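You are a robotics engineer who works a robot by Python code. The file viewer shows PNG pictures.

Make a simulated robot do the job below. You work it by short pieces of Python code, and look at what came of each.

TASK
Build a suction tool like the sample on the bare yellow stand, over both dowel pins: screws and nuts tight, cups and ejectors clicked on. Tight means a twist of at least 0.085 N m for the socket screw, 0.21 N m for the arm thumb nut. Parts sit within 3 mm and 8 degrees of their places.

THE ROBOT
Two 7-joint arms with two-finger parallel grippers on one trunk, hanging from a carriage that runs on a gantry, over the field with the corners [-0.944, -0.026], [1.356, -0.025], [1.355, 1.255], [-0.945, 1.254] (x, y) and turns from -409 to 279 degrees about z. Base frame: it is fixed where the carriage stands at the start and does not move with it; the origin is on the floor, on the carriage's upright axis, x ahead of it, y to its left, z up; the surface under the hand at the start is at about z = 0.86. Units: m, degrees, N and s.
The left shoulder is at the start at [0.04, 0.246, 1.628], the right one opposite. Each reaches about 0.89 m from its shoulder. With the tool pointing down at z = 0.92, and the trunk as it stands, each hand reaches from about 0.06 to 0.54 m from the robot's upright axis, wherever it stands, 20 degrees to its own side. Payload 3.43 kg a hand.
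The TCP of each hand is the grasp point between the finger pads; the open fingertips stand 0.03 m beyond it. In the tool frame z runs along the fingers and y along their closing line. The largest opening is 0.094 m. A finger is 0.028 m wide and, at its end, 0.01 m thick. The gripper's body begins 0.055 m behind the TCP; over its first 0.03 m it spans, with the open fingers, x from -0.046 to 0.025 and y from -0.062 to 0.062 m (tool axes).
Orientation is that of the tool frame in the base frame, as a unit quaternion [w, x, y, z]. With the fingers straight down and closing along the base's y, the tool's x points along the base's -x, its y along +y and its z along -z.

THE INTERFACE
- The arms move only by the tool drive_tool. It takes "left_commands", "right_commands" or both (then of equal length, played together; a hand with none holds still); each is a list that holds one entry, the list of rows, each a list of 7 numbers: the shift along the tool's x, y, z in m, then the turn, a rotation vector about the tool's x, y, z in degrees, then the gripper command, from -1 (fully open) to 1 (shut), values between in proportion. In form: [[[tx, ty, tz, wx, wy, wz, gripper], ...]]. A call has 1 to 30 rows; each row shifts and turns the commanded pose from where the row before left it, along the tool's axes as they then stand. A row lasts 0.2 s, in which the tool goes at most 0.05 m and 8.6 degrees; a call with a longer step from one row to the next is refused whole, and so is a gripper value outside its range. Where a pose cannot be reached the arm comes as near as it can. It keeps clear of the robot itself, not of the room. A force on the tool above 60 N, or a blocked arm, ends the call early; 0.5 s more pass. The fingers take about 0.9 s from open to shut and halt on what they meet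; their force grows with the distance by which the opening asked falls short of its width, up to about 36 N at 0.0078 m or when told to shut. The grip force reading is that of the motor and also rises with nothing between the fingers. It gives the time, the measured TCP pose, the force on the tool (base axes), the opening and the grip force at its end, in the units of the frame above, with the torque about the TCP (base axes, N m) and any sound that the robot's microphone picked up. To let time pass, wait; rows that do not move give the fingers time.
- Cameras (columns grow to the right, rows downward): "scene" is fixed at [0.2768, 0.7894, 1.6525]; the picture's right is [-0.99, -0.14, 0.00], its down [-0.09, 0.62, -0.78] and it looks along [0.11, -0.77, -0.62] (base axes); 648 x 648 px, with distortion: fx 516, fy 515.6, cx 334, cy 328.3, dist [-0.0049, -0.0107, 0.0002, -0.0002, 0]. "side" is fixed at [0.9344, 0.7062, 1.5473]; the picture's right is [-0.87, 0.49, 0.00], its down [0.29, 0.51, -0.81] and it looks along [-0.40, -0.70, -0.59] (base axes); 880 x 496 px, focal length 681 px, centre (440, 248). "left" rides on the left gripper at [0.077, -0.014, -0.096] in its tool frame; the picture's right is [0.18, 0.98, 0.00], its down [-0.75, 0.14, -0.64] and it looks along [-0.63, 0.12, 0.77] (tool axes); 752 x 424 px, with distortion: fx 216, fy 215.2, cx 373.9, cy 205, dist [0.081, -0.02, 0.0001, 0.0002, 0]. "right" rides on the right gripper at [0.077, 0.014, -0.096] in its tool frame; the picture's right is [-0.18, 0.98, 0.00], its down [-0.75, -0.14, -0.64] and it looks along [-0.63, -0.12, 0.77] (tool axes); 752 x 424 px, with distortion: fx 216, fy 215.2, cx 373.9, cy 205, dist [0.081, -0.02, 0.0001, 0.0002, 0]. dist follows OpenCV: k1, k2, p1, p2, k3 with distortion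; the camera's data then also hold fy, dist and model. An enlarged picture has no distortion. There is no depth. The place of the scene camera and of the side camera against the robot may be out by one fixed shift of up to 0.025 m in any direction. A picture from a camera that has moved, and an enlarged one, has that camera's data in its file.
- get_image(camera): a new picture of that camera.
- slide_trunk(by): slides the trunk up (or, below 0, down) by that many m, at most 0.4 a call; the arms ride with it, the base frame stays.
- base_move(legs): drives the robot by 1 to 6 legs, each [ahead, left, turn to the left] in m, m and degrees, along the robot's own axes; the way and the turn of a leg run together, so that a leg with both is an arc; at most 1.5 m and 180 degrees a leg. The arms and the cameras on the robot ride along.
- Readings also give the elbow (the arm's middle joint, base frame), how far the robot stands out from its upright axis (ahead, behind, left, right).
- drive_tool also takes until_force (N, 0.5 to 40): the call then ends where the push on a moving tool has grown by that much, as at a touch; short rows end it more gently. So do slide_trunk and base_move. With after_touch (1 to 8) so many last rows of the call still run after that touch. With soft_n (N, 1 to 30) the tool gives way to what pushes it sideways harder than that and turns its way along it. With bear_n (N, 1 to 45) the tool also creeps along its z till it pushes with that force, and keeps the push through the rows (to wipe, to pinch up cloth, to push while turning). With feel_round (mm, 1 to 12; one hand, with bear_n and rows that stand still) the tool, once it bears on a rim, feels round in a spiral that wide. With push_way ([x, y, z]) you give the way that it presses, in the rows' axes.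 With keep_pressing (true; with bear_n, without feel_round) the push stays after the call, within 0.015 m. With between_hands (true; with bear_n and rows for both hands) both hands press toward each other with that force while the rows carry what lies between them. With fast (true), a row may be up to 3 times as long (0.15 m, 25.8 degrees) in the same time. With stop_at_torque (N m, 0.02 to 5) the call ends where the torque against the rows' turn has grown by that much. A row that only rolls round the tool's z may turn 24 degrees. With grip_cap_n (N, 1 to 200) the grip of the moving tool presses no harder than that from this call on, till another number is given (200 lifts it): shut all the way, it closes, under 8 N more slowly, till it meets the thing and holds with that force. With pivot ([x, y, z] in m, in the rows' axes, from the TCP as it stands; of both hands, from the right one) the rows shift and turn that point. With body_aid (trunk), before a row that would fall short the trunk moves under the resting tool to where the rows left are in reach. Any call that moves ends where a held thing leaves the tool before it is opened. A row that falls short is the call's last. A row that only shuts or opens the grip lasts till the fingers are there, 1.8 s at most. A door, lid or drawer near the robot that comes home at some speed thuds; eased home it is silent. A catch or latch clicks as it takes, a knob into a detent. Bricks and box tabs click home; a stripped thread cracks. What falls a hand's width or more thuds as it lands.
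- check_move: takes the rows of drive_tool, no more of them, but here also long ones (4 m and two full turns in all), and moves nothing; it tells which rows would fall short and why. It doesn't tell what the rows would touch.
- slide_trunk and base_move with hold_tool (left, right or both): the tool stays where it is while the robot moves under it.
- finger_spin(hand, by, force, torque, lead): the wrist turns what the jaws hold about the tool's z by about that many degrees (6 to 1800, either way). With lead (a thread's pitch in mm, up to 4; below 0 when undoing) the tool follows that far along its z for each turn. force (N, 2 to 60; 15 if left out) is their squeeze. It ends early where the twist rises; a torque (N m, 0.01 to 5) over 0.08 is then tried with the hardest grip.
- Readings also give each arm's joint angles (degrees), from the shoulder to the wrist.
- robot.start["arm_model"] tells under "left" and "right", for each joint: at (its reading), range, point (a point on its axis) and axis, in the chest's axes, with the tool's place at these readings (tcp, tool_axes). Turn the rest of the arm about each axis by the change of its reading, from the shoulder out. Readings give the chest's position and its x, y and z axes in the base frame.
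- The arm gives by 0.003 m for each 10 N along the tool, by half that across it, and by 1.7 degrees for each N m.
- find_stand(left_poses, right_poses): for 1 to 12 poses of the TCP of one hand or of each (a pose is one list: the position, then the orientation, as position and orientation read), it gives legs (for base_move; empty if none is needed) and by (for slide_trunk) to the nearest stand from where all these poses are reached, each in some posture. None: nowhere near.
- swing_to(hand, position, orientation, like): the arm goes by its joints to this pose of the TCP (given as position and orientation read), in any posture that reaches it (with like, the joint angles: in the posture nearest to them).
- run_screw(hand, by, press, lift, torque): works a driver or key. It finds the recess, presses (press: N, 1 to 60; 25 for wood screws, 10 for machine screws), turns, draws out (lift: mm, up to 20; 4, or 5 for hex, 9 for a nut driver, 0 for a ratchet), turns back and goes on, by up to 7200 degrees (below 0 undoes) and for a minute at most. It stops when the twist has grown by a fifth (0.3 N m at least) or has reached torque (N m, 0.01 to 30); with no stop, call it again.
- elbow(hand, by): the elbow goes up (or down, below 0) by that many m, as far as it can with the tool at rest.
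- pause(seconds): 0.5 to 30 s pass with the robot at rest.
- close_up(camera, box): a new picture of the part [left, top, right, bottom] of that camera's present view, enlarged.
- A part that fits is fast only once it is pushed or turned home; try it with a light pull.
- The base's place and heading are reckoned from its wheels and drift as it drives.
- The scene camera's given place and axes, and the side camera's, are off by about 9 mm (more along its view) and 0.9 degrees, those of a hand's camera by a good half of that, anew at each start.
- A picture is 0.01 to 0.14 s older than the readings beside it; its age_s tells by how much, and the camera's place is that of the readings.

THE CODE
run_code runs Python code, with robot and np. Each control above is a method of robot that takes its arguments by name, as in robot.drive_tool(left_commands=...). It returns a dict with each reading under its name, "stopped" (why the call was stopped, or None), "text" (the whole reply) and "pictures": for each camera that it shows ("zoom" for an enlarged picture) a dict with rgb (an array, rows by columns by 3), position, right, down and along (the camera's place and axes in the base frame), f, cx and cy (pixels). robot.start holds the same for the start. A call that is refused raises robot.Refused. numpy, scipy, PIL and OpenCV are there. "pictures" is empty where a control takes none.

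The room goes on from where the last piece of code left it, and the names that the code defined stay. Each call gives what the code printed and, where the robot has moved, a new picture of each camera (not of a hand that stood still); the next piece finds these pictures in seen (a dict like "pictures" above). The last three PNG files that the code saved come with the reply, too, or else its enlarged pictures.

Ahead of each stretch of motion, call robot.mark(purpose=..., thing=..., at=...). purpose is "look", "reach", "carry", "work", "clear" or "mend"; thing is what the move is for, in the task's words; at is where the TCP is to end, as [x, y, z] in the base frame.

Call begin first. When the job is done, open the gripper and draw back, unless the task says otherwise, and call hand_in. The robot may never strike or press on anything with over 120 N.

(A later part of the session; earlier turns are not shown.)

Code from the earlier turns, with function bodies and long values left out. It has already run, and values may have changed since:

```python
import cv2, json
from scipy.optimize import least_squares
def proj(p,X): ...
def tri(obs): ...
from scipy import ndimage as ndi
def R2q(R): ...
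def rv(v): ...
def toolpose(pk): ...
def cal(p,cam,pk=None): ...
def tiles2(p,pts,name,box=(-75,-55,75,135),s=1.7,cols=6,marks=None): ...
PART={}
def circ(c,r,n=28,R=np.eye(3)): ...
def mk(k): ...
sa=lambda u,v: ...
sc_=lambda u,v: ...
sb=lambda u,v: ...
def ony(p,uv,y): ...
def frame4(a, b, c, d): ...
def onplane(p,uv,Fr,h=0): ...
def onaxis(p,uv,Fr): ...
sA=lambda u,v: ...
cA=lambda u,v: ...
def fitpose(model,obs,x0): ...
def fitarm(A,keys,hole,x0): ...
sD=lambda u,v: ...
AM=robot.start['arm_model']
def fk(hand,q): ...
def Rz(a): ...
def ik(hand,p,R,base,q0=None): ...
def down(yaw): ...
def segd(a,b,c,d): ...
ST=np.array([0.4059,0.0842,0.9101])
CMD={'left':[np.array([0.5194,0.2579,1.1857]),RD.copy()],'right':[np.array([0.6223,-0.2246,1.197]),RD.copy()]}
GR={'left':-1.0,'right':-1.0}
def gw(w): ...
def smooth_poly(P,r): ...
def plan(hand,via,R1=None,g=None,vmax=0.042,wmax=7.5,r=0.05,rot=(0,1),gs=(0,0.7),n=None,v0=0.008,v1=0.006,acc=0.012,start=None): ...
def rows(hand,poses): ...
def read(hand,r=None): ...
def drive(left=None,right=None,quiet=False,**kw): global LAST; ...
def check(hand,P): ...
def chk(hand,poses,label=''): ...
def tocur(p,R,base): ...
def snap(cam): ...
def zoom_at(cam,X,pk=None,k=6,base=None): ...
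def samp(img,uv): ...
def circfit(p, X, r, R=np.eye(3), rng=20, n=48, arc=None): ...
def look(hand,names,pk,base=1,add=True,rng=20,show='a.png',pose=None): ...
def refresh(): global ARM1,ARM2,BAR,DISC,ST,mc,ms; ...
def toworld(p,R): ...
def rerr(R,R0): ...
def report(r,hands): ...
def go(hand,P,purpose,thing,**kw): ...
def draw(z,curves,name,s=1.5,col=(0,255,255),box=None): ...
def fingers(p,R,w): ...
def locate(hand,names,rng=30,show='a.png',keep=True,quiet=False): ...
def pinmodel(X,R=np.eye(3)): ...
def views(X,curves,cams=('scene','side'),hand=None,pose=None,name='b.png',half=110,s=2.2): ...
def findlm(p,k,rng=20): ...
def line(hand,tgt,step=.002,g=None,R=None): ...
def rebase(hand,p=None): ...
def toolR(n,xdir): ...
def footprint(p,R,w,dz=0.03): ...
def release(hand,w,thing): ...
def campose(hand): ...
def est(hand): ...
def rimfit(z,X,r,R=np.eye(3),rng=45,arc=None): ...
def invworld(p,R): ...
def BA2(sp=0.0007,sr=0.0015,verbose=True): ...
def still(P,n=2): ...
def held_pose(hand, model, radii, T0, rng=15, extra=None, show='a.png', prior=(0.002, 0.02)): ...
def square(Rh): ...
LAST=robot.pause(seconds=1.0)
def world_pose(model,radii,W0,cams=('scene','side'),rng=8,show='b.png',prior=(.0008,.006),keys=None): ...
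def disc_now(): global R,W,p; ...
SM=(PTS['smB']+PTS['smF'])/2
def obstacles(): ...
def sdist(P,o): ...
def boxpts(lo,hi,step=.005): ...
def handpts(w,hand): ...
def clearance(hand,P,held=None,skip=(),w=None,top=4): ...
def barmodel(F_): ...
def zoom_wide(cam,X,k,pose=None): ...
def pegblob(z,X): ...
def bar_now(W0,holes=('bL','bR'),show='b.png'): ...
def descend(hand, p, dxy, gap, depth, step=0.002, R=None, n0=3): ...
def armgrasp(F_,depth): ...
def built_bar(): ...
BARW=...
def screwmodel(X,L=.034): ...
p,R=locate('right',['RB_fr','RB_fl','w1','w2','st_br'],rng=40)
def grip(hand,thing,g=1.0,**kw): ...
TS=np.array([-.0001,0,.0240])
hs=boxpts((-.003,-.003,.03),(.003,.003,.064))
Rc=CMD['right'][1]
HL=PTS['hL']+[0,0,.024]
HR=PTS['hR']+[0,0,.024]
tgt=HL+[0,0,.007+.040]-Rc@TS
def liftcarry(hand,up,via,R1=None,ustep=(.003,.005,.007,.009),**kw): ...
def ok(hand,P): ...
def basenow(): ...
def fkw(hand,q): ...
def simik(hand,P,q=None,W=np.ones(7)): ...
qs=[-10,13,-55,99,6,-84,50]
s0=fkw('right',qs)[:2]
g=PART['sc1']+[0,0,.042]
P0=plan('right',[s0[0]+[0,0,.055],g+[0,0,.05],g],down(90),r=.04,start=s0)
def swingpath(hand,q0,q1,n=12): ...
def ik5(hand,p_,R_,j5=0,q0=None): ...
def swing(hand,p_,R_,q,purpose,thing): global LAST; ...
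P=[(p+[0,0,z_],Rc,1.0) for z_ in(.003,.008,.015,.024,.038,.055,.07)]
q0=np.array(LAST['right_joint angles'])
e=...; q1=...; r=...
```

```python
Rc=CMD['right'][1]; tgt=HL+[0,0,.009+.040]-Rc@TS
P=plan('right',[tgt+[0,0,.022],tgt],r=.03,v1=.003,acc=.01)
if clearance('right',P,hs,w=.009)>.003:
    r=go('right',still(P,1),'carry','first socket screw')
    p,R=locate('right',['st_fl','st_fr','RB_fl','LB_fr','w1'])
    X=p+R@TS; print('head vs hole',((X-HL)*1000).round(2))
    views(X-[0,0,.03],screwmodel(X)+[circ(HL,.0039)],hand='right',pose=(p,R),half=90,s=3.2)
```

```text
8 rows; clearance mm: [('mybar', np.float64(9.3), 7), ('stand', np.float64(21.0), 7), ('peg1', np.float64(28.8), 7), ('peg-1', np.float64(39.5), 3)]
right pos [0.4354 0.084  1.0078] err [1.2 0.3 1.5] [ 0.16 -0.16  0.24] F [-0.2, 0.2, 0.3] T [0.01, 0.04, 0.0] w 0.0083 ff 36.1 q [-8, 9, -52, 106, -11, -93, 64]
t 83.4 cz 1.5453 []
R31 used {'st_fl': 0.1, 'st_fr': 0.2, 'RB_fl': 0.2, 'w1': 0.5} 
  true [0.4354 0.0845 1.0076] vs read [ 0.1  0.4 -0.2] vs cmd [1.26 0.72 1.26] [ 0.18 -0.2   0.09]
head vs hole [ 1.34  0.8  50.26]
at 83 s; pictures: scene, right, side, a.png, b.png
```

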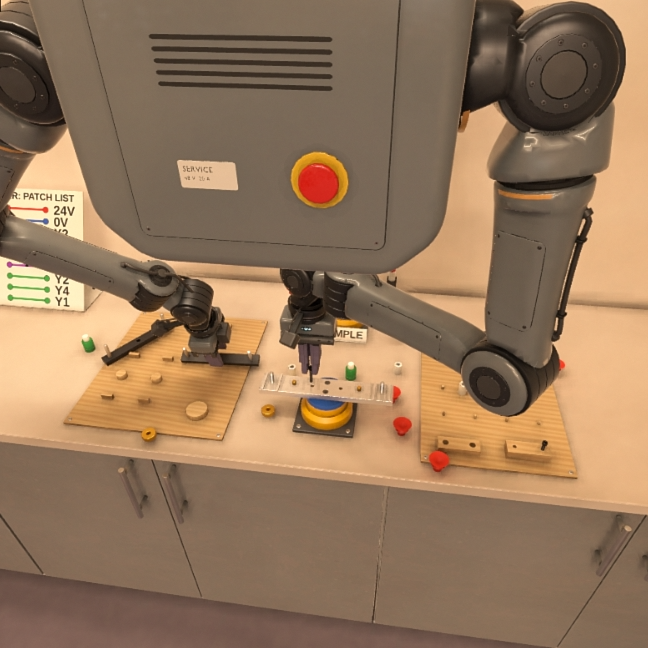

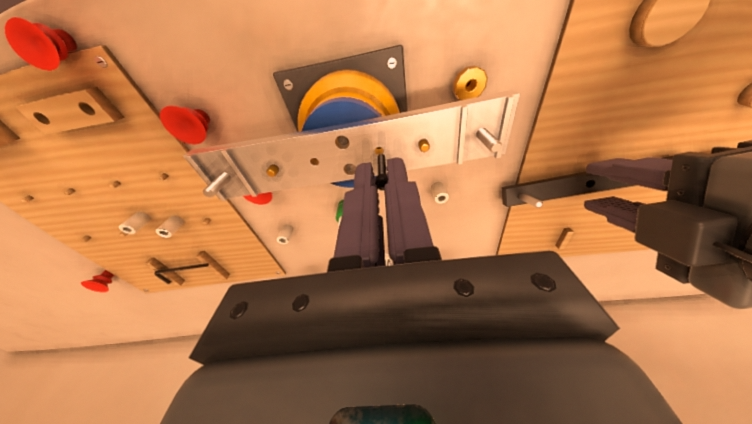

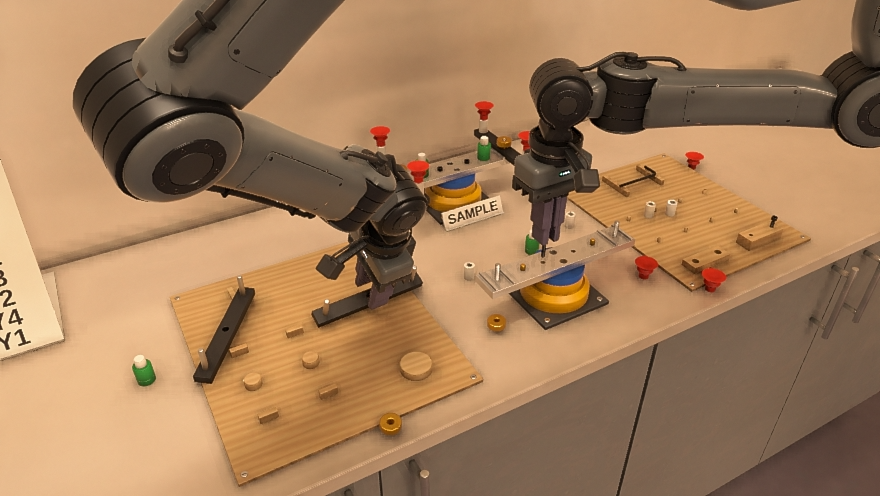

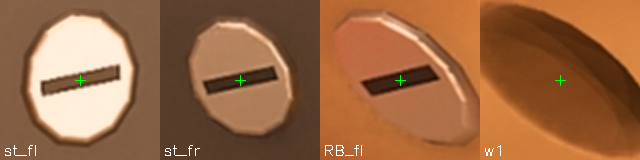

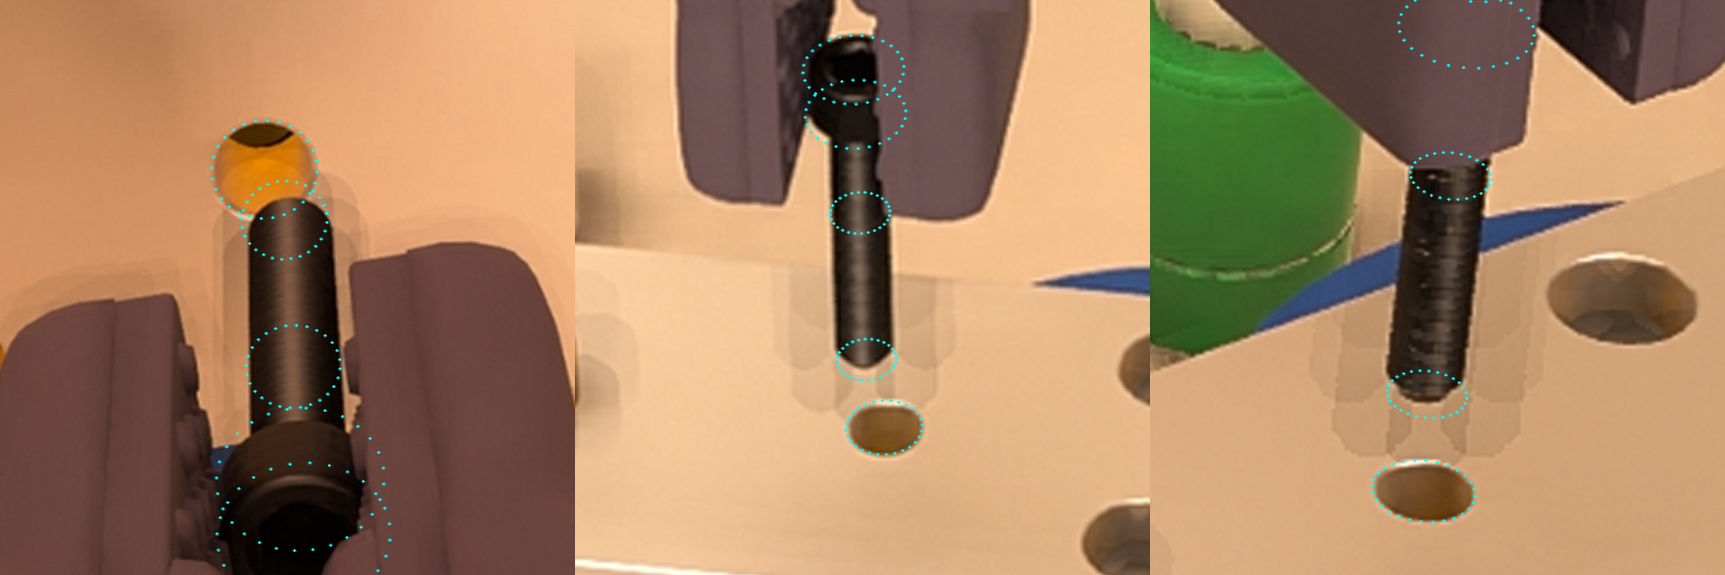

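```python
Rn=rv(np.radians([-.15,.18,0]))@CMD['right'][1]
r=go('right',descend('right',p,np.array([-.0013,-.0005]),.0105,.024+.006,step=.0022,R=Rn,n0=3),'carry','first socket screw',until_force=4)
p,R=locate('right',['st_fl','st_fr','RB_fl','LB_fr','w1'])
X=p+R@TS; print('head vs hole',((X-HL)*1000).round(2))
views(X-[0,0,.012],screwmodel(X)[:2]+[circ(HL,.0039)],hand='right',pose=(p,R),half=90,s=3.2)
```

```text
right pos [0.4337 0.0828 0.9667] err [-0.5 -1.1 -0.4] [0.07 0.06 0.24] F [2.4, 1.3, 0.4] T [-0.02, -0.01, 0.03] w 0.0083 ff 35.6 q [-6, 10, -54, 99, -10, -87, 65]
t 87.6 cz 1.5453 []
R32 used {'st_fl': 0.3, 'st_fr': 0.1, 'RB_fl': 0.8, 'w1': 1.3} 
  true [0.4344 0.0841 0.9669] vs read [0.7 1.2 0.2] vs cmd [ 0.22  0.1  -0.18] [ 0.12 -0.02  0.05]
head vs hole [0.11 0.31 9.58]
at 88 s; pictures: scene, right, side, a.png, b.png
```

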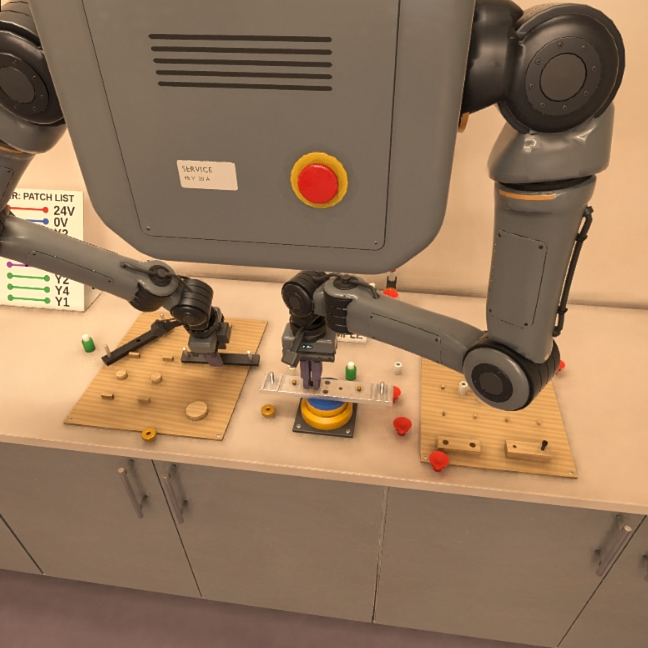

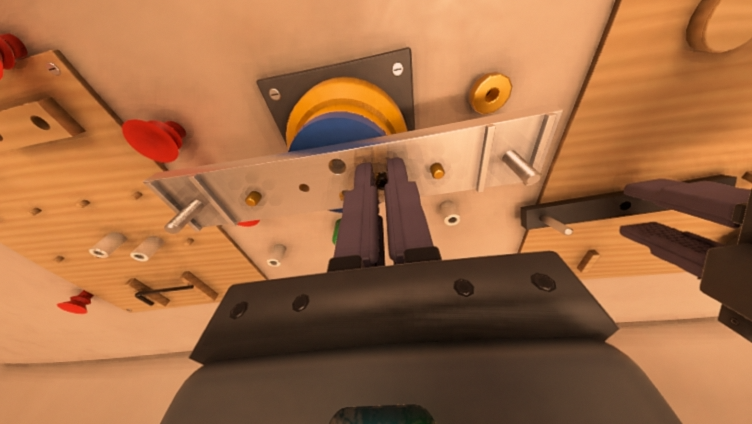

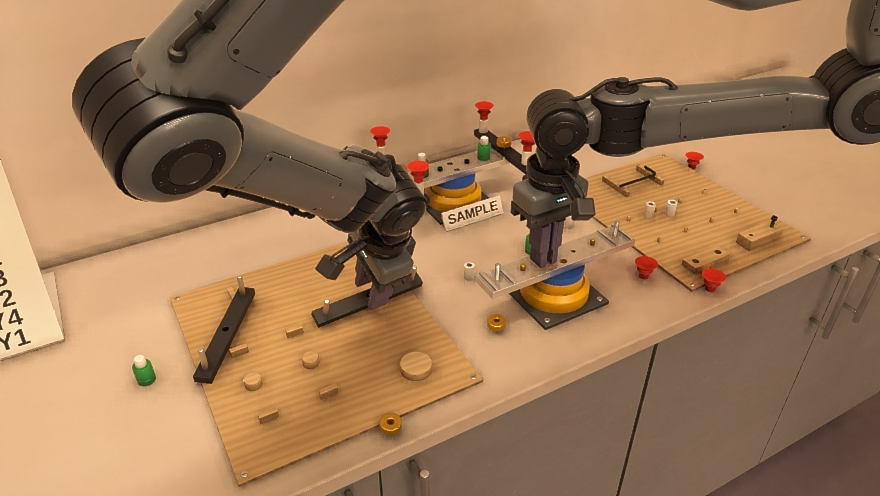

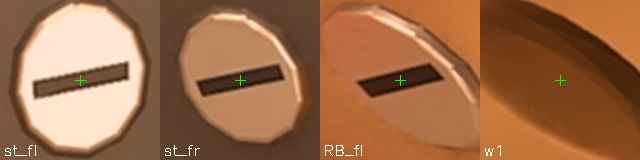

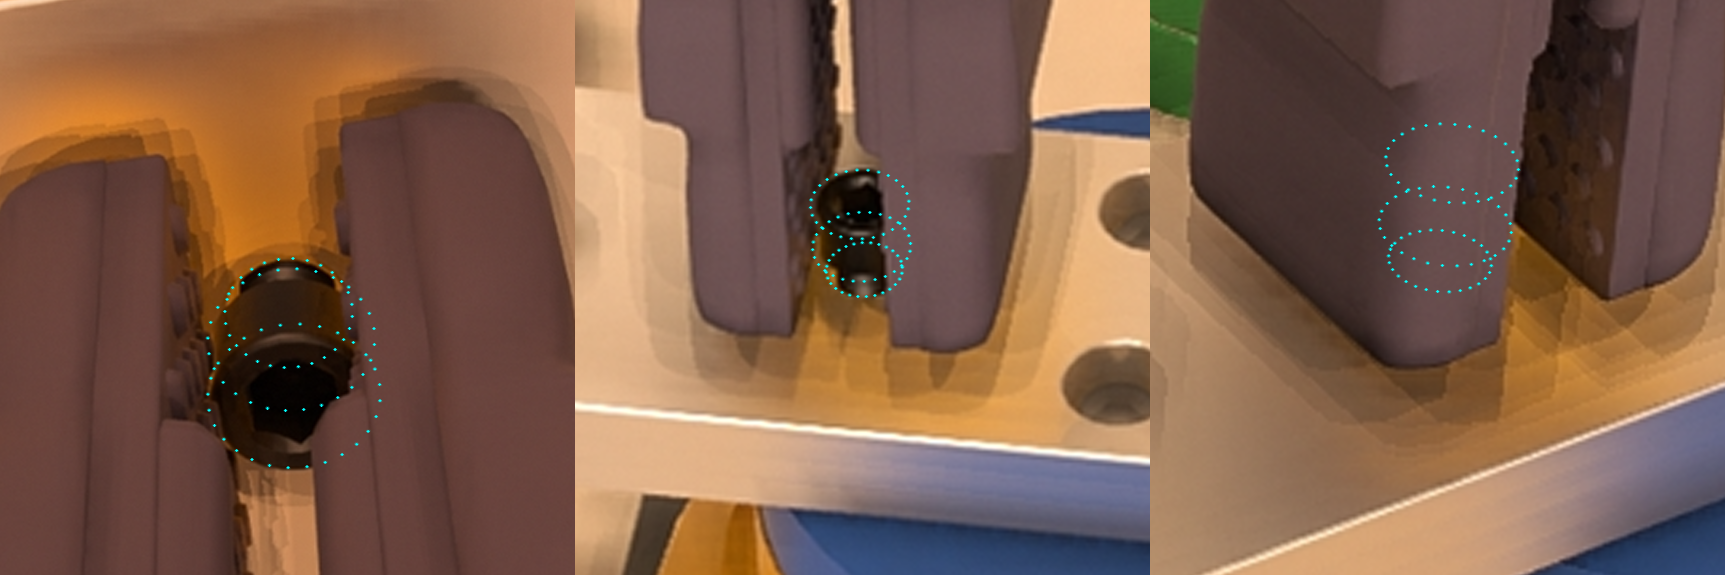

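```python
rebase('right',p)
r=go('right',still(line('right',p+[.0002,.0001,-.0027],.0009),2),'carry','first socket screw',until_force=3)
p,R=locate('right',['st_fl','st_fr','RB_fl','w1'],show=None)
X=p+R@TS; print('head vs hole',((X-HL)*1000).round(2))
views(X-[0,0,.003],screwmodel(X)[:2]+[circ(HL,.0039)],hand='right',pose=(p,R),half=90,s=3.2)
```

```text
STOPPED: stopped in row 2 (right hand): the force on the tool changed by as much as was asked; the commanded pose now lies on the row's line, as far along as the tool got
right pos [0.4337 0.0827 0.9667] err [-0.9 -1.4  2.5] [0.23 0.06 0.24] F [1.1, 1.9, 1.1] T [0.02, -0.05, -0.03] w 0.0083 ff 35.7 q [-6, 10, -54, 99, -11, -87, 65]
t 88.5 cz 1.5452 ["stopped in row 2 (right hand): the force on the tool changed by as much as was asked; the commanded pose now lies on the row's line, as far along as the tool got"]
R33 used {'st_fl': 0.2, 'st_fr': 0.0, 'RB_fl': 0.6, 'w1': 0.6} 
  true [0.4343 0.0838 0.9667] vs read [ 0.6  1.1 -0. ] vs cmd [-0.29 -0.35  2.48] [ 0.31 -0.05  0.13]
head vs hole [0.03 0.14 9.36]
at 89 s; pictures: scene, side, b.png
```

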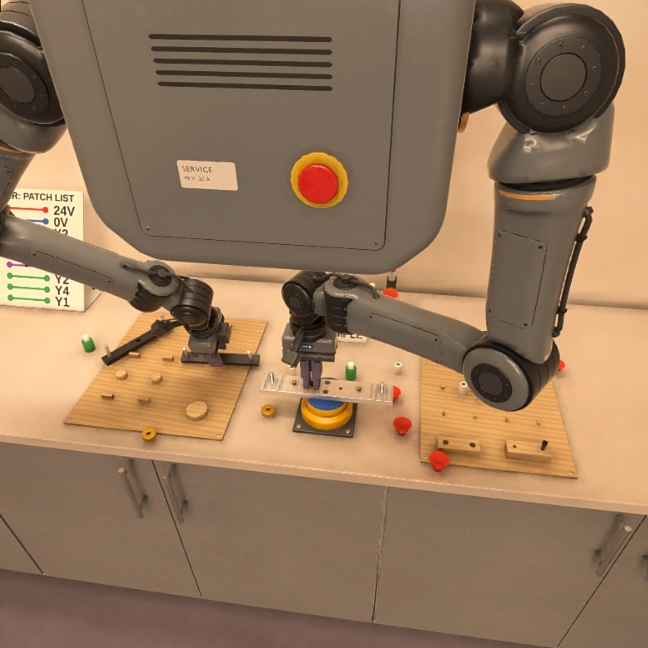

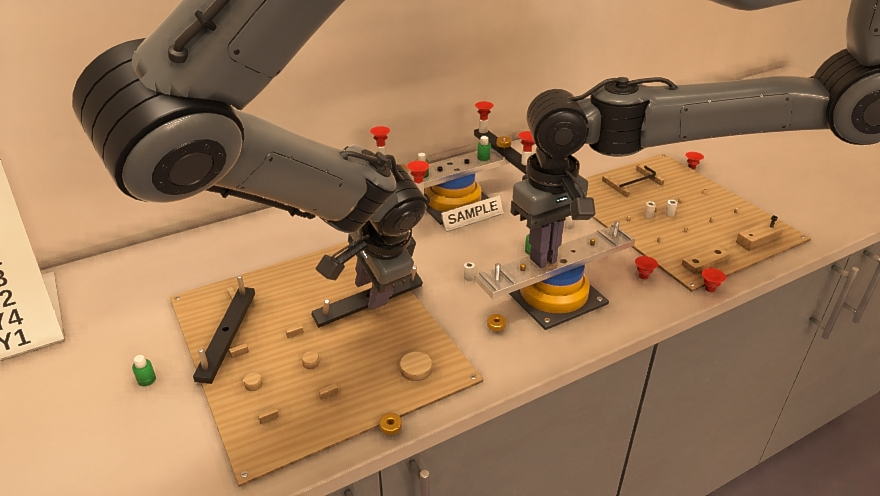

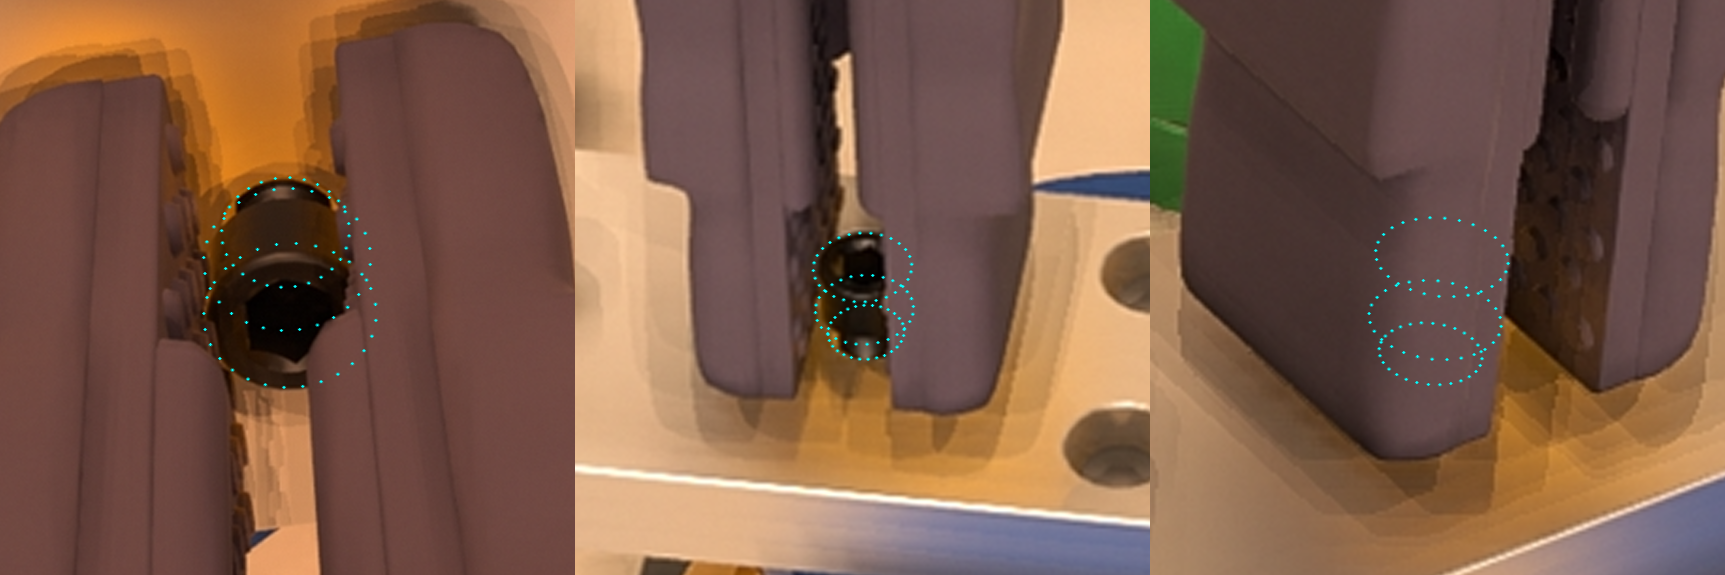

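```python
def spin(hand,thing,**kw):
    global LAST
    robot.mark(purpose='work',thing=thing,at=[round(float(x),4) for x in toworld(*read(hand))[0]])
    LAST=robot.finger_spin(hand=hand,**kw)
    p,R=toworld(*read(hand)); yaw=np.degrees(np.arctan2(R[1,0],R[0,0])); CMD[hand]=[p,down(yaw)]; GR[hand]=gw(LAST[hand+'_grip_width'])
    report(LAST,[hand]); print('yaw',round(yaw,1),{k:v for k,v in LAST.items() if k not in robot.start}); return LAST
r=spin('right','first socket screw',by=360,force=15,lead=1.0)
p,R=locate('right',['st_fl','st_fr','RB_fl','w1','LB_fr','smF','smB'])
print('tcp vs hole',((p-HL)*1000).round(2))
views(HL+[0,0,.005],screwmodel(HL+[0,0,.0084])[:2]+[circ(HL,.0039)],hand='right',pose=(p,R),half=70,s=4.1)
```

```text
right pos [0.4331 0.0846 0.9664] err [0. 0. 0.] [-0.24 -0.24  0.  ] F [0.3, 0.5, 0.4] T [-0.02, -0.03, -0.01] w 0.0156 ff 0.1 q [-13, -8, -53, 89, 81, -75, 151]
t 105.8 cz 1.5453 ['fingers rolled: 360.0', 'strokes: 3']
yaw -90.4 {'left_mean force': [0.14, -0.13, 0.36], 'right_mean force': [0.84, 0.08, -0.41], 'fingers rolled': 360.0, 'strokes': 3}
R34 used {'RB_fl': 1.5, 'w1': 0.7, 'LB_fr': 0.2} 
  true [0.4326 0.0834 0.966 ] vs read [-0.4 -1.3 -0.4] vs cmd [-0.44 -1.27 -0.38] [-0.25 -0.23 -0.1 ]
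tcp vs hole [-1.54 -0.29 32.68]
at 106 s; pictures: scene, right, side, a.png, b.png
```

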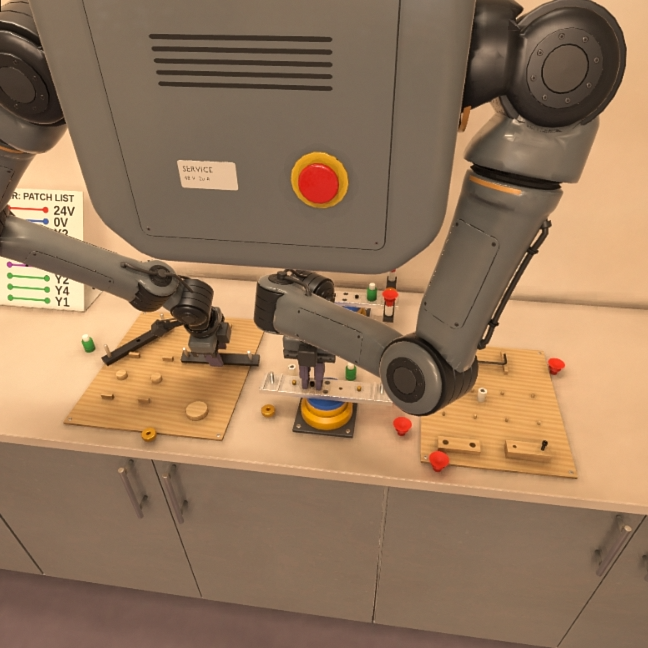

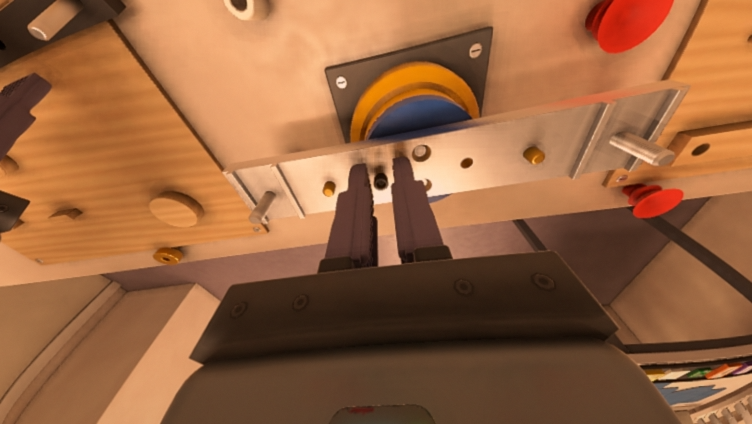

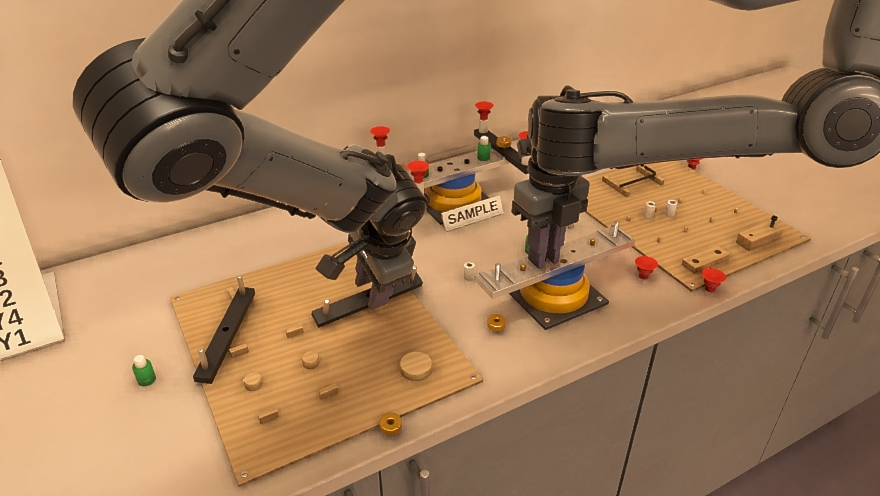

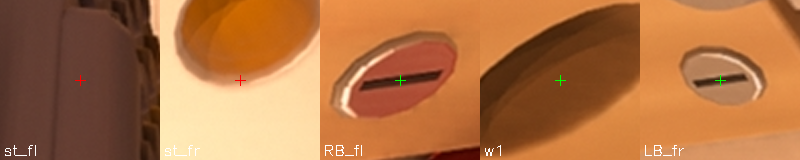

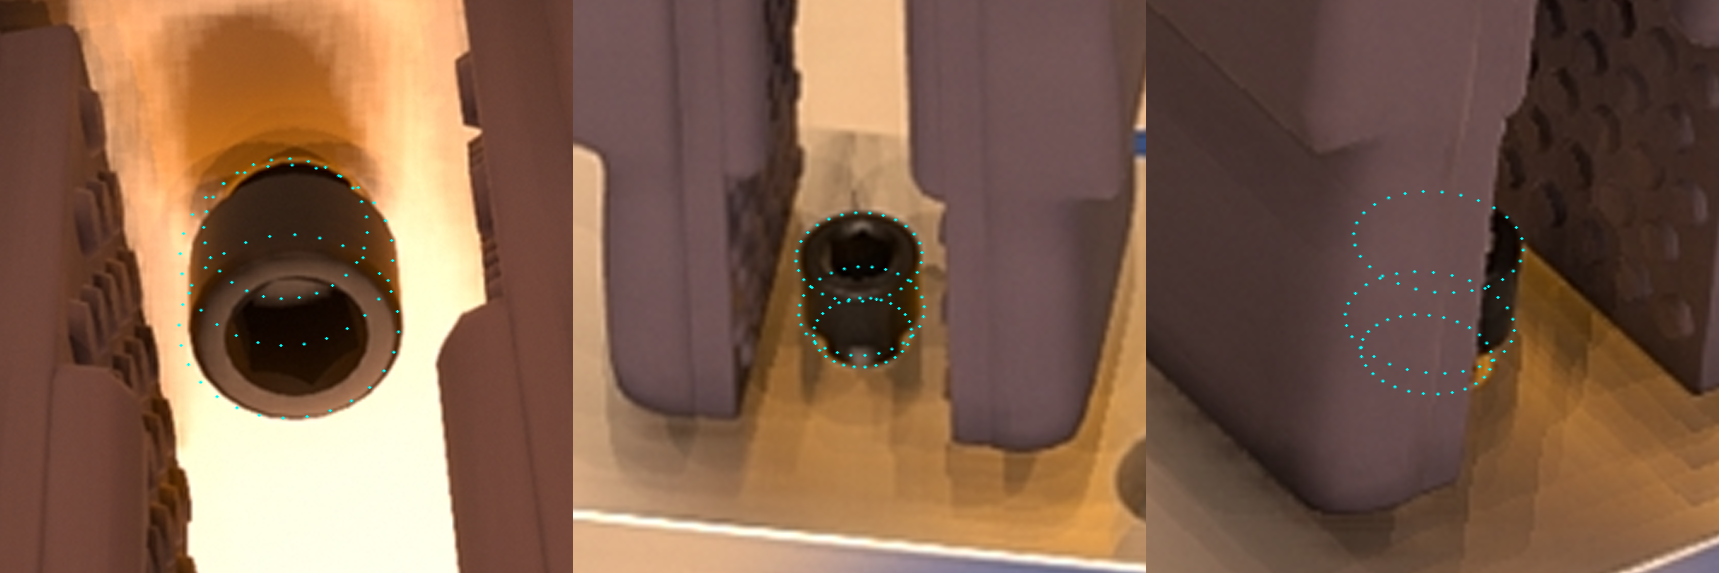

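```python
def headz(Hc,z0,cam='scene',pose=None):
    # height of a screw head's top over the bar, by matching its dark outline
    z=zoom_at(cam,Hc+[0,0,z0],pose); g=ndi.gaussian_filter(z['rgb'].astype(float),(.6,.6,0)).sum(-1,keepdims=True).repeat(3,-1)
    o=np.array(z['position']); a0=np.arctan2(Hc[1]-o[1],Hc[0]-o[0]); a=a0+np.linspace(-.7,.7,15); hs_=np.arange(z0-.003,z0+.003,.00005); sc=[]
    for h in hs_:
        f=lambda r:samp(g,proj(z,Hc+np.stack([r*np.cos(a),r*np.sin(a),0*a+h],1)))[:,0].mean()
        sc.append(f(.0050)-f(.0044))
    return round(hs_[int(np.argmax(sc))]*1000,2)
SML=SM+[.028,0,0];SMR=SM-[.028,0,0]
print('sample heads',[headz(H,.006,c) for H in(SML,SMR) for c in('scene','side')],'mine',headz(HL,.008))
r=spin('right','first socket screw',by=1200,force=15,lead=0.6,torque=0.16)
print(r['text'][-400:])
p,R=est('right'); print('tcp vs hole',((p-HL)*1000).round(2),'head',headz(HL,.007),headz(HL,.007,'side'))
views(HL+[0,0,.005],screwmodel(HL+[0,0,.006])[:2],hand='right',pose=(p,R),half=70,s=4.1)
```

```text
sample heads [np.float64(6.3), np.float64(6.15), np.float64(6.1), np.float64(6.15)] mine 8.75
right pos [0.4337 0.0832 0.965 ] err [0. 0. 0.] [-0.89 -0.43 -0.  ] F [-0.6, -0.2, 0.1] T [-0.01, -0.01, -0.01] w 0.0155 ff 0.1 q [-3, 10, -51, 97, -38, -85, 57]
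t 183.1 cz 1.5448 ['fingers rolled: 1046.0', 'strokes: 7']
yaw 122.4 {'left_mean force': [-0.12, -0.14, -0.12], 'right_mean force': [-0.02, -0.16, 0.04], 'fingers rolled': 1046.0, 'strokes': 7}
t_finger_force: 0.1
right_joint angles: [-3.4, 9.6, -51.4, 96.9, -37.8, -85.4, 57.3]
right_elbow: [0.1351, 0.2642, 1.2051]
trunk travel left (down, up): [-0.697, 0.084]
robot x, y, heading: [0.4127, 0.3014, -89.8]
stands out: [0.35, 0.094, 0.571, 0.35]
chest position: [0.4132, 0.3034, 1.5448]
chest axes: [[-0.0011, -1.0, 0.0], [1.0, -0.0011, 0.0], [0.0, 0.0, 1.0]]
fingers rolled: 1046.0
strokes: 7
tcp vs hole [-0.63  0.21 31.25] head 5.85 9.35
at 183 s; pictures: scene, right, side, b.png
```

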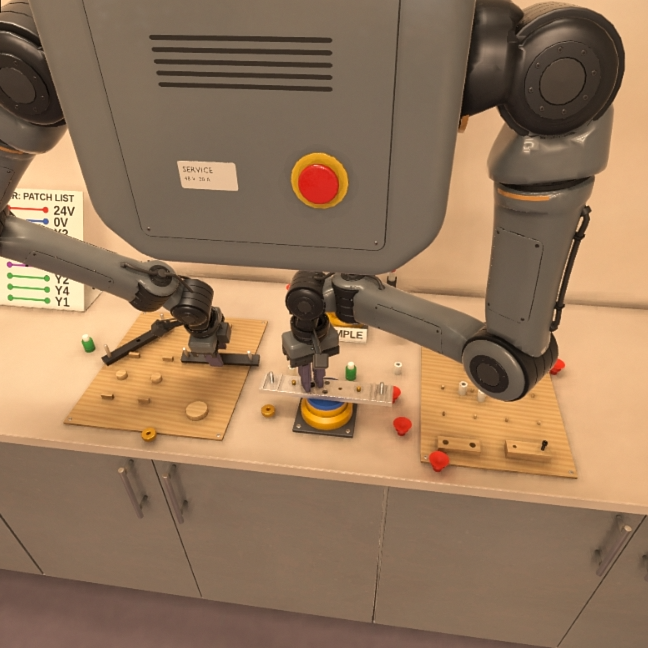

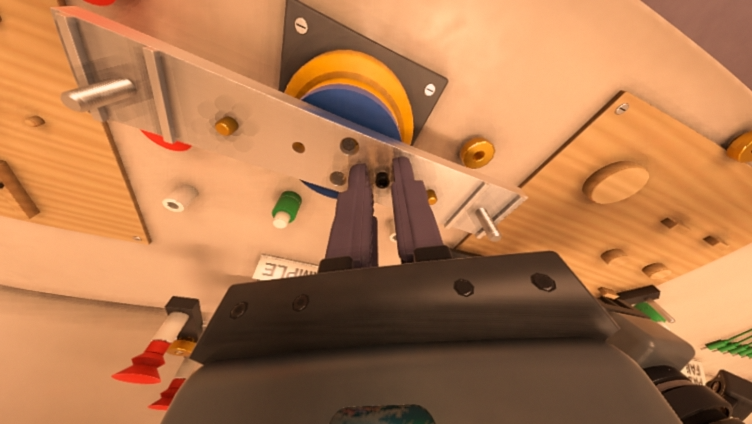

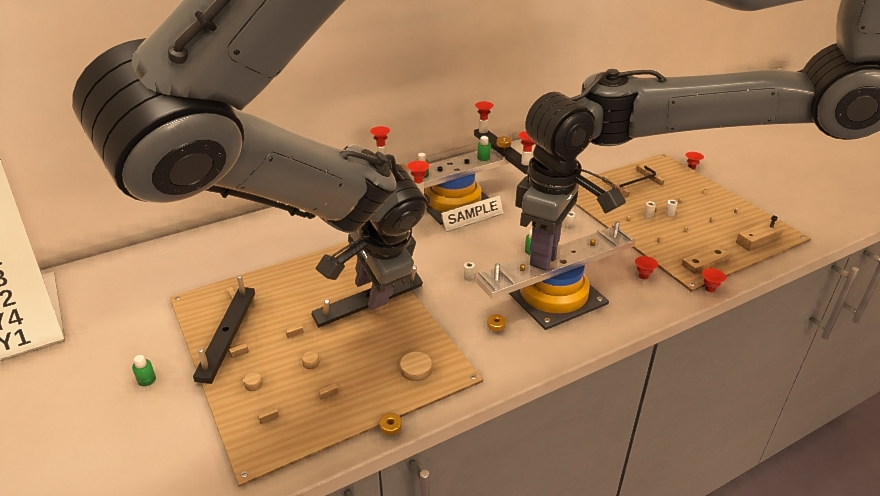

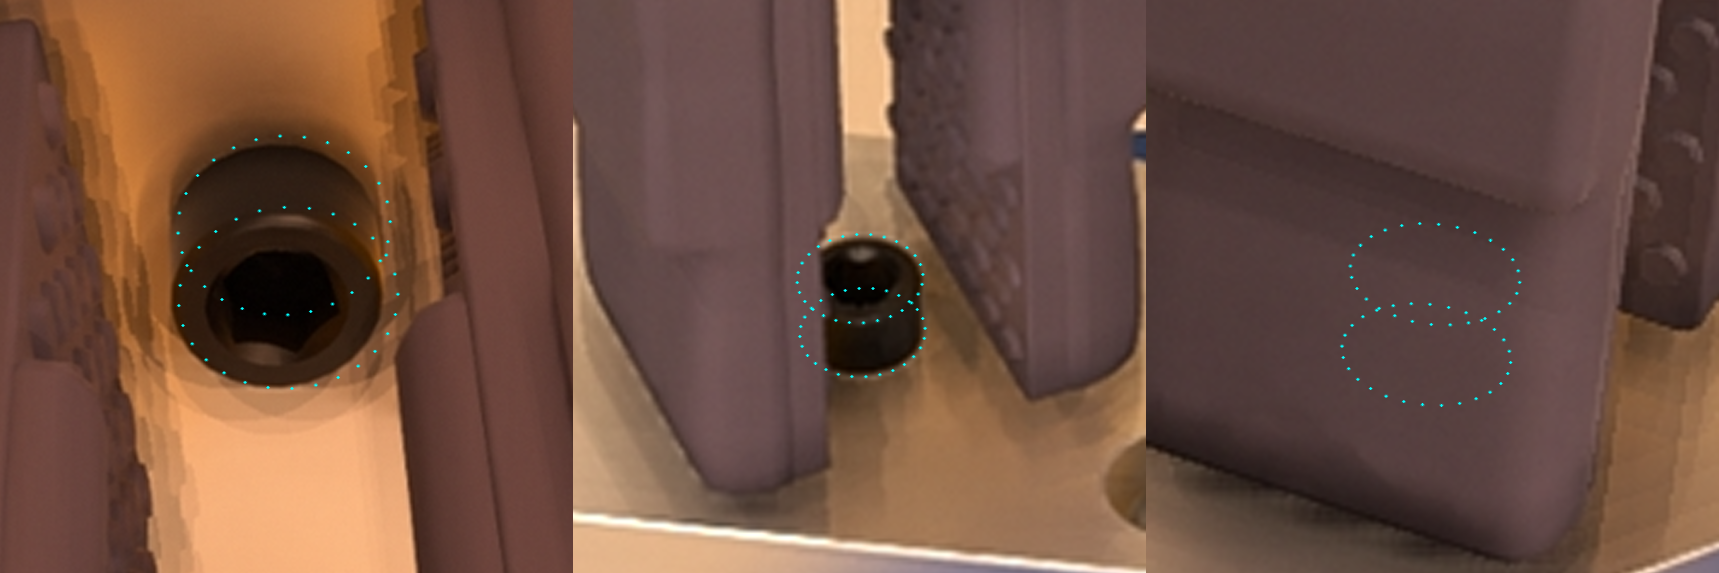

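```python
print(r['stopped']); print(r['text']); print(r.keys())
BARW=bar_now(BARW,holes=('bR',)); 
```

```text
None
time_s: 183.1
left_position: [0.6637, -0.0117, 0.9196]
left_orientation: [0.186, 0.982, 0.03, 0.008]
left_wrist_force: [-0.2, -0.8, 0.1]
left_mean force: [-0.12, -0.14, -0.12]
left_torque: [-0.04, -0.05, -0.02]
left_grip_width: 0.0317
left_finger_force: 0.1
left_joint angles: [13.3, 51.7, -74.6, 101.4, -5.9, -50.7, -1.7]
left_elbow: [0.9079, 0.2007, 1.3178]
right_position: [0.4331, 0.0839, 0.965]
right_orientation: [0.007, 0.482, 0.876, -0.005]
right_wrist_force: [-0.6, -0.2, 0.1]
right_mean force: [-0.02, -0.16, 0.04]
right_torque: [-0.01, -0.01, -0.01]
right_grip_width: 0.0155
right_finger_force: 0.1
right_joint angles: [-3.4, 9.6, -51.4, 96.9, -37.8, -85.4, 57.3]
right_elbow: [0.1351, 0.2642, 1.2051]
trunk travel left (down, up): [-0.697, 0.084]
robot x, y, heading: [0.4127, 0.3014, -89.8]
stands out: [0.35, 0.094, 0.571, 0.35]
chest position: [0.4132, 0.3034, 1.5448]
chest axes: [[-0.0011, -1.0, 0.0], [1.0, -0.0011, 0.0], [0.0, 0.0, 1.0]]
fingers rolled: 1046.0
strokes: 7
dict_keys(['stopped', 'text', 'time_s', 'left_position', 'left_orientation', 'left_wrist_force', 'left_mean force', 'left_torque', 'left_grip_width', 'left_finger_force', 'left_joint angles', 'left_elbow', 'right_position', 'right_orientation', 'right_wrist_force', 'right_mean force', 'right_torque', 'right_grip_width', 'right_finger_force', 'right_joint angles', 'right_elbow', 'trunk travel left (down, up)', 'robot x, y, heading', 'stands out', 'chest position', 'chest axes', 'fingers rolled', 'strokes', 'pictures'])
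res [ 0.2 -0.4 -0.1 -0.8 -0.  -0.2  0.1  0.1  0.1  0.2  0.1  0.6] 
bar vs stand [ 0.48  0.53 23.67] [ 0.    0.02 -0.38]
at 183 s; pictures: b.png
```

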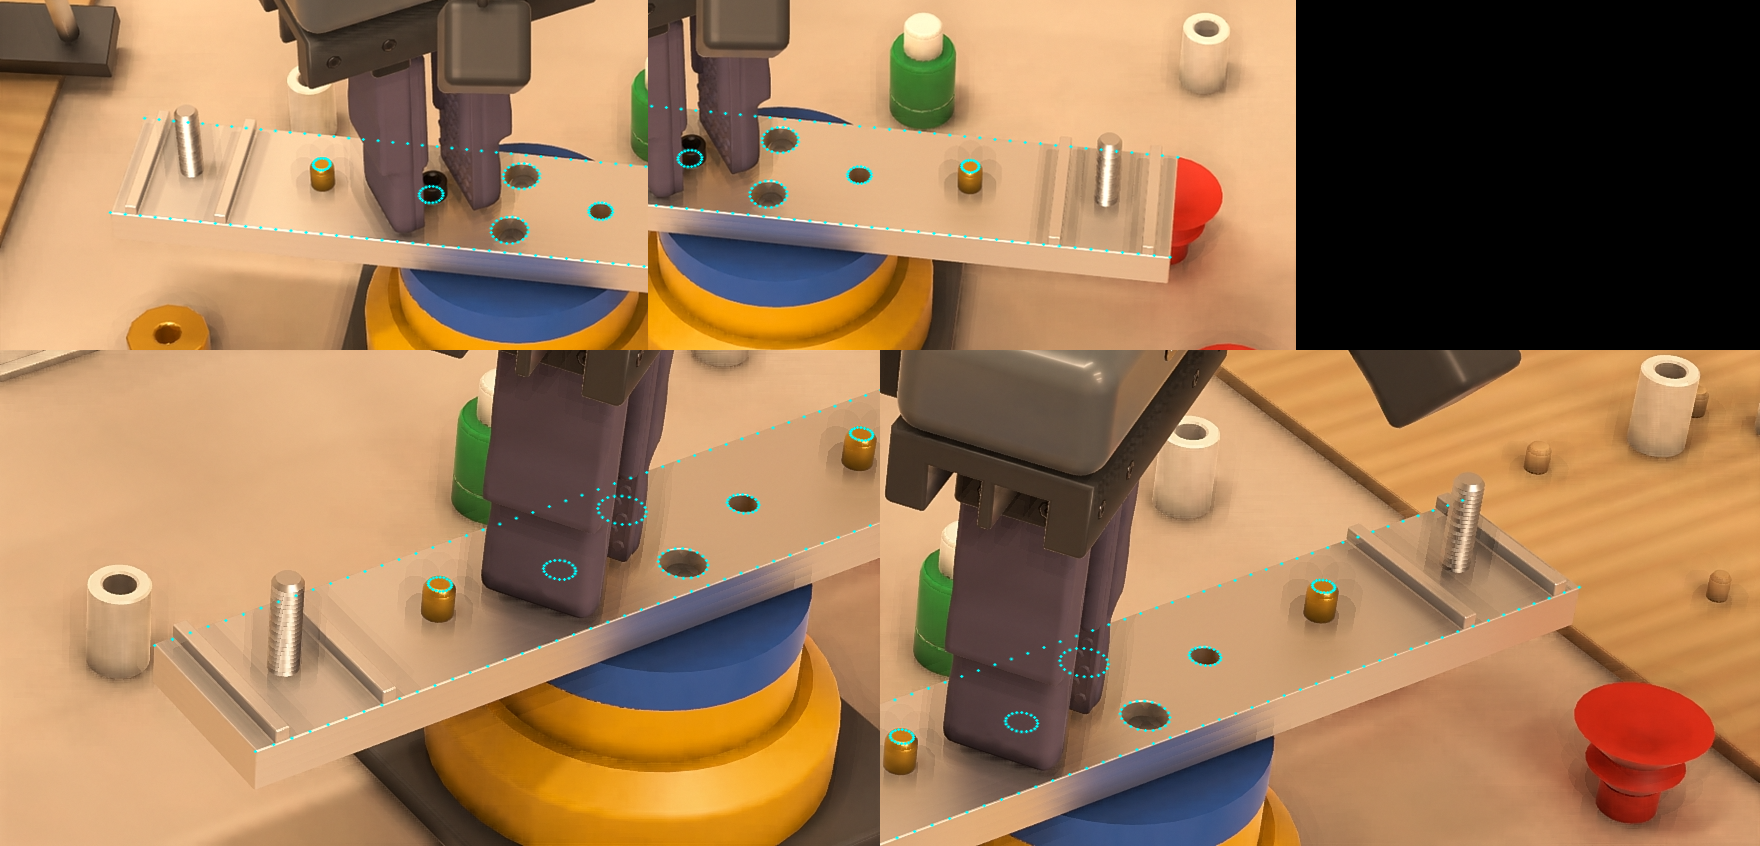

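```python
zs=[zoom_at(c,HR) for c in('scene','side')]; f=[circfit(z,HR,.0038,rng=8) for z in zs]
Y,e=tri([(z,a[0]) for z,a in zip(zs,f)]); print('bar hole vs thread',((Y-HR)*1000).round(2),e)
def discfit():
    obs=[]
    for c,ang in(('scene',np.r_[50:131:8,-120:-60:8]),('side',np.r_[50:125:8])):
        z=zoom_at(c,ST+[0,0,.01]); img=ndi.gaussian_filter(z['rgb'].astype(float),(.7,.7,0)); a=np.radians(ang)
        for aa in a:
            h=0.0 if aa>0 else .012
            t=np.arange(-.002,.002,.00005); X=ST+np.stack([(.04+t)*np.cos(aa),(.04+t)*np.sin(aa),0*t+h],1); col=samp(img,proj(z,X)); b=col[:,2]-col[:,0]
            i=np.argmin(np.gradient(b)); obs.append((aa,t[i]))
    o=np.array(obs); A=np.c_[np.cos(o[:,0]),np.sin(o[:,0]),np.ones(len(o))]
    s=least_squares(lambda x:A@x-o[:,1]*1000,np.zeros(3),loss='soft_l1',f_scale=.15); print('disc dx dy dr',s.x.round(2),s.fun.round(1))
discfit()
views(HR,[circ(HR,.003,16),circ(ST,.04,80)],hand='right',pose=(p,R),half=60,s=4.5)
```

```text
bar hole vs thread [ 0.54  0.77 -0.18] [7.1674836819978226e-06, 7.167483681888832e-06]
disc dx dy dr [-0.53  0.17 -0.07] [ 0.  -0.   0.  -0.2 -0.1  0.  -0.  -0.1  0.1 -0.  -0.1 -0.1  0.1  0.
 -0.2  0.   0.1  0.4 -0.7  0.1 -0.2  0.1  0.  -0.   0.   0.   0.   0.2
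  0.1]
at 183 s; pictures: b.png
```

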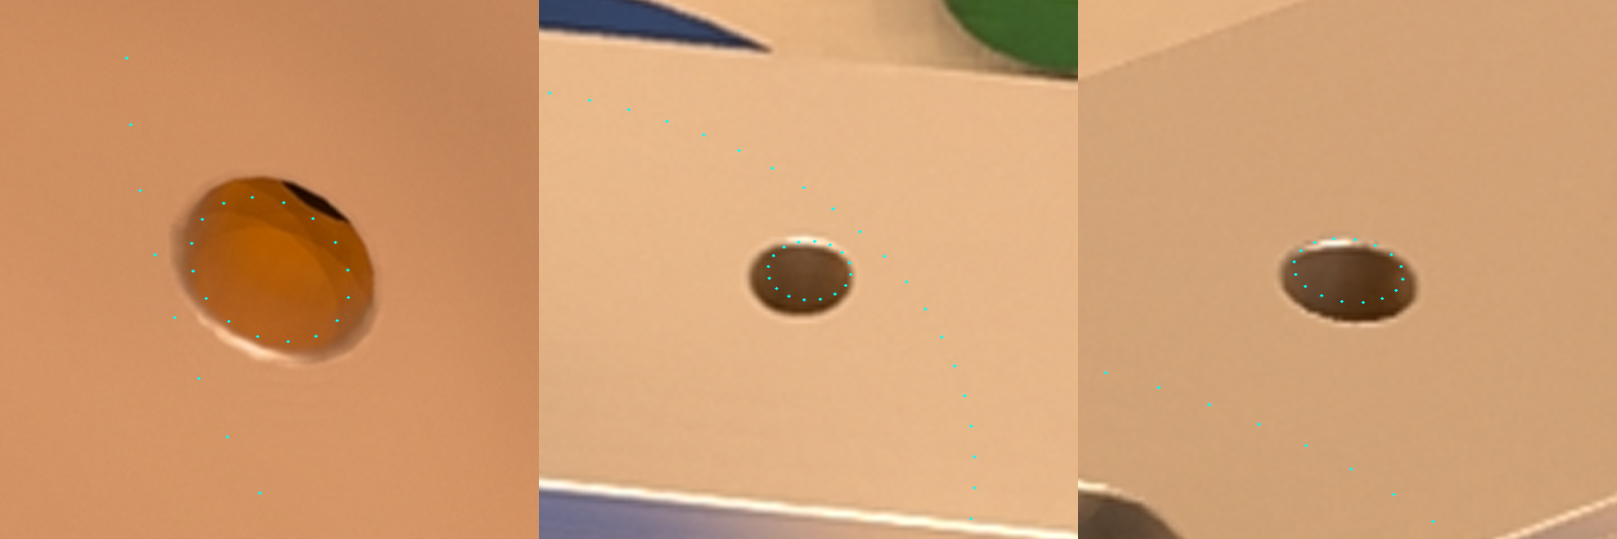

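```python
def roll(hand,deg,step=4.0,g=None,dz=0.0):
    p,R=CMD[hand]; n=max(1,int(np.ceil(abs(deg)/step))); g=GR[hand] if g is None else g
    return [(p+[0,0,dz*i/n],R@Rz(deg*i/n),g) for i in range(1,n+1)]
def yawof(R): return float(np.degrees(np.arctan2(R[1,0],R[0,0])))
CMD['right']=[p.copy(),R.copy()]
robot.mark(purpose='mend',thing='first socket screw',at=[round(float(x),4) for x in p])
r=drive(right=[(p,R,1.0)]+still(roll('right',-8,2.7,g=1.0),1))
```

```text
right pos [0.4337 0.0831 0.9651] err [ 0.1 -0.7  0.5] [ 0.11 -0.17  0.06] F [0.8, -0.5, 0.3] T [0.01, -0.01, -0.02] w 0.0082 ff 36.0 q [-3, 9, -51, 96, -42, -85, 52]
t 184.7 cz 1.5448 []
at 185 s; pictures: scene, right, side
```

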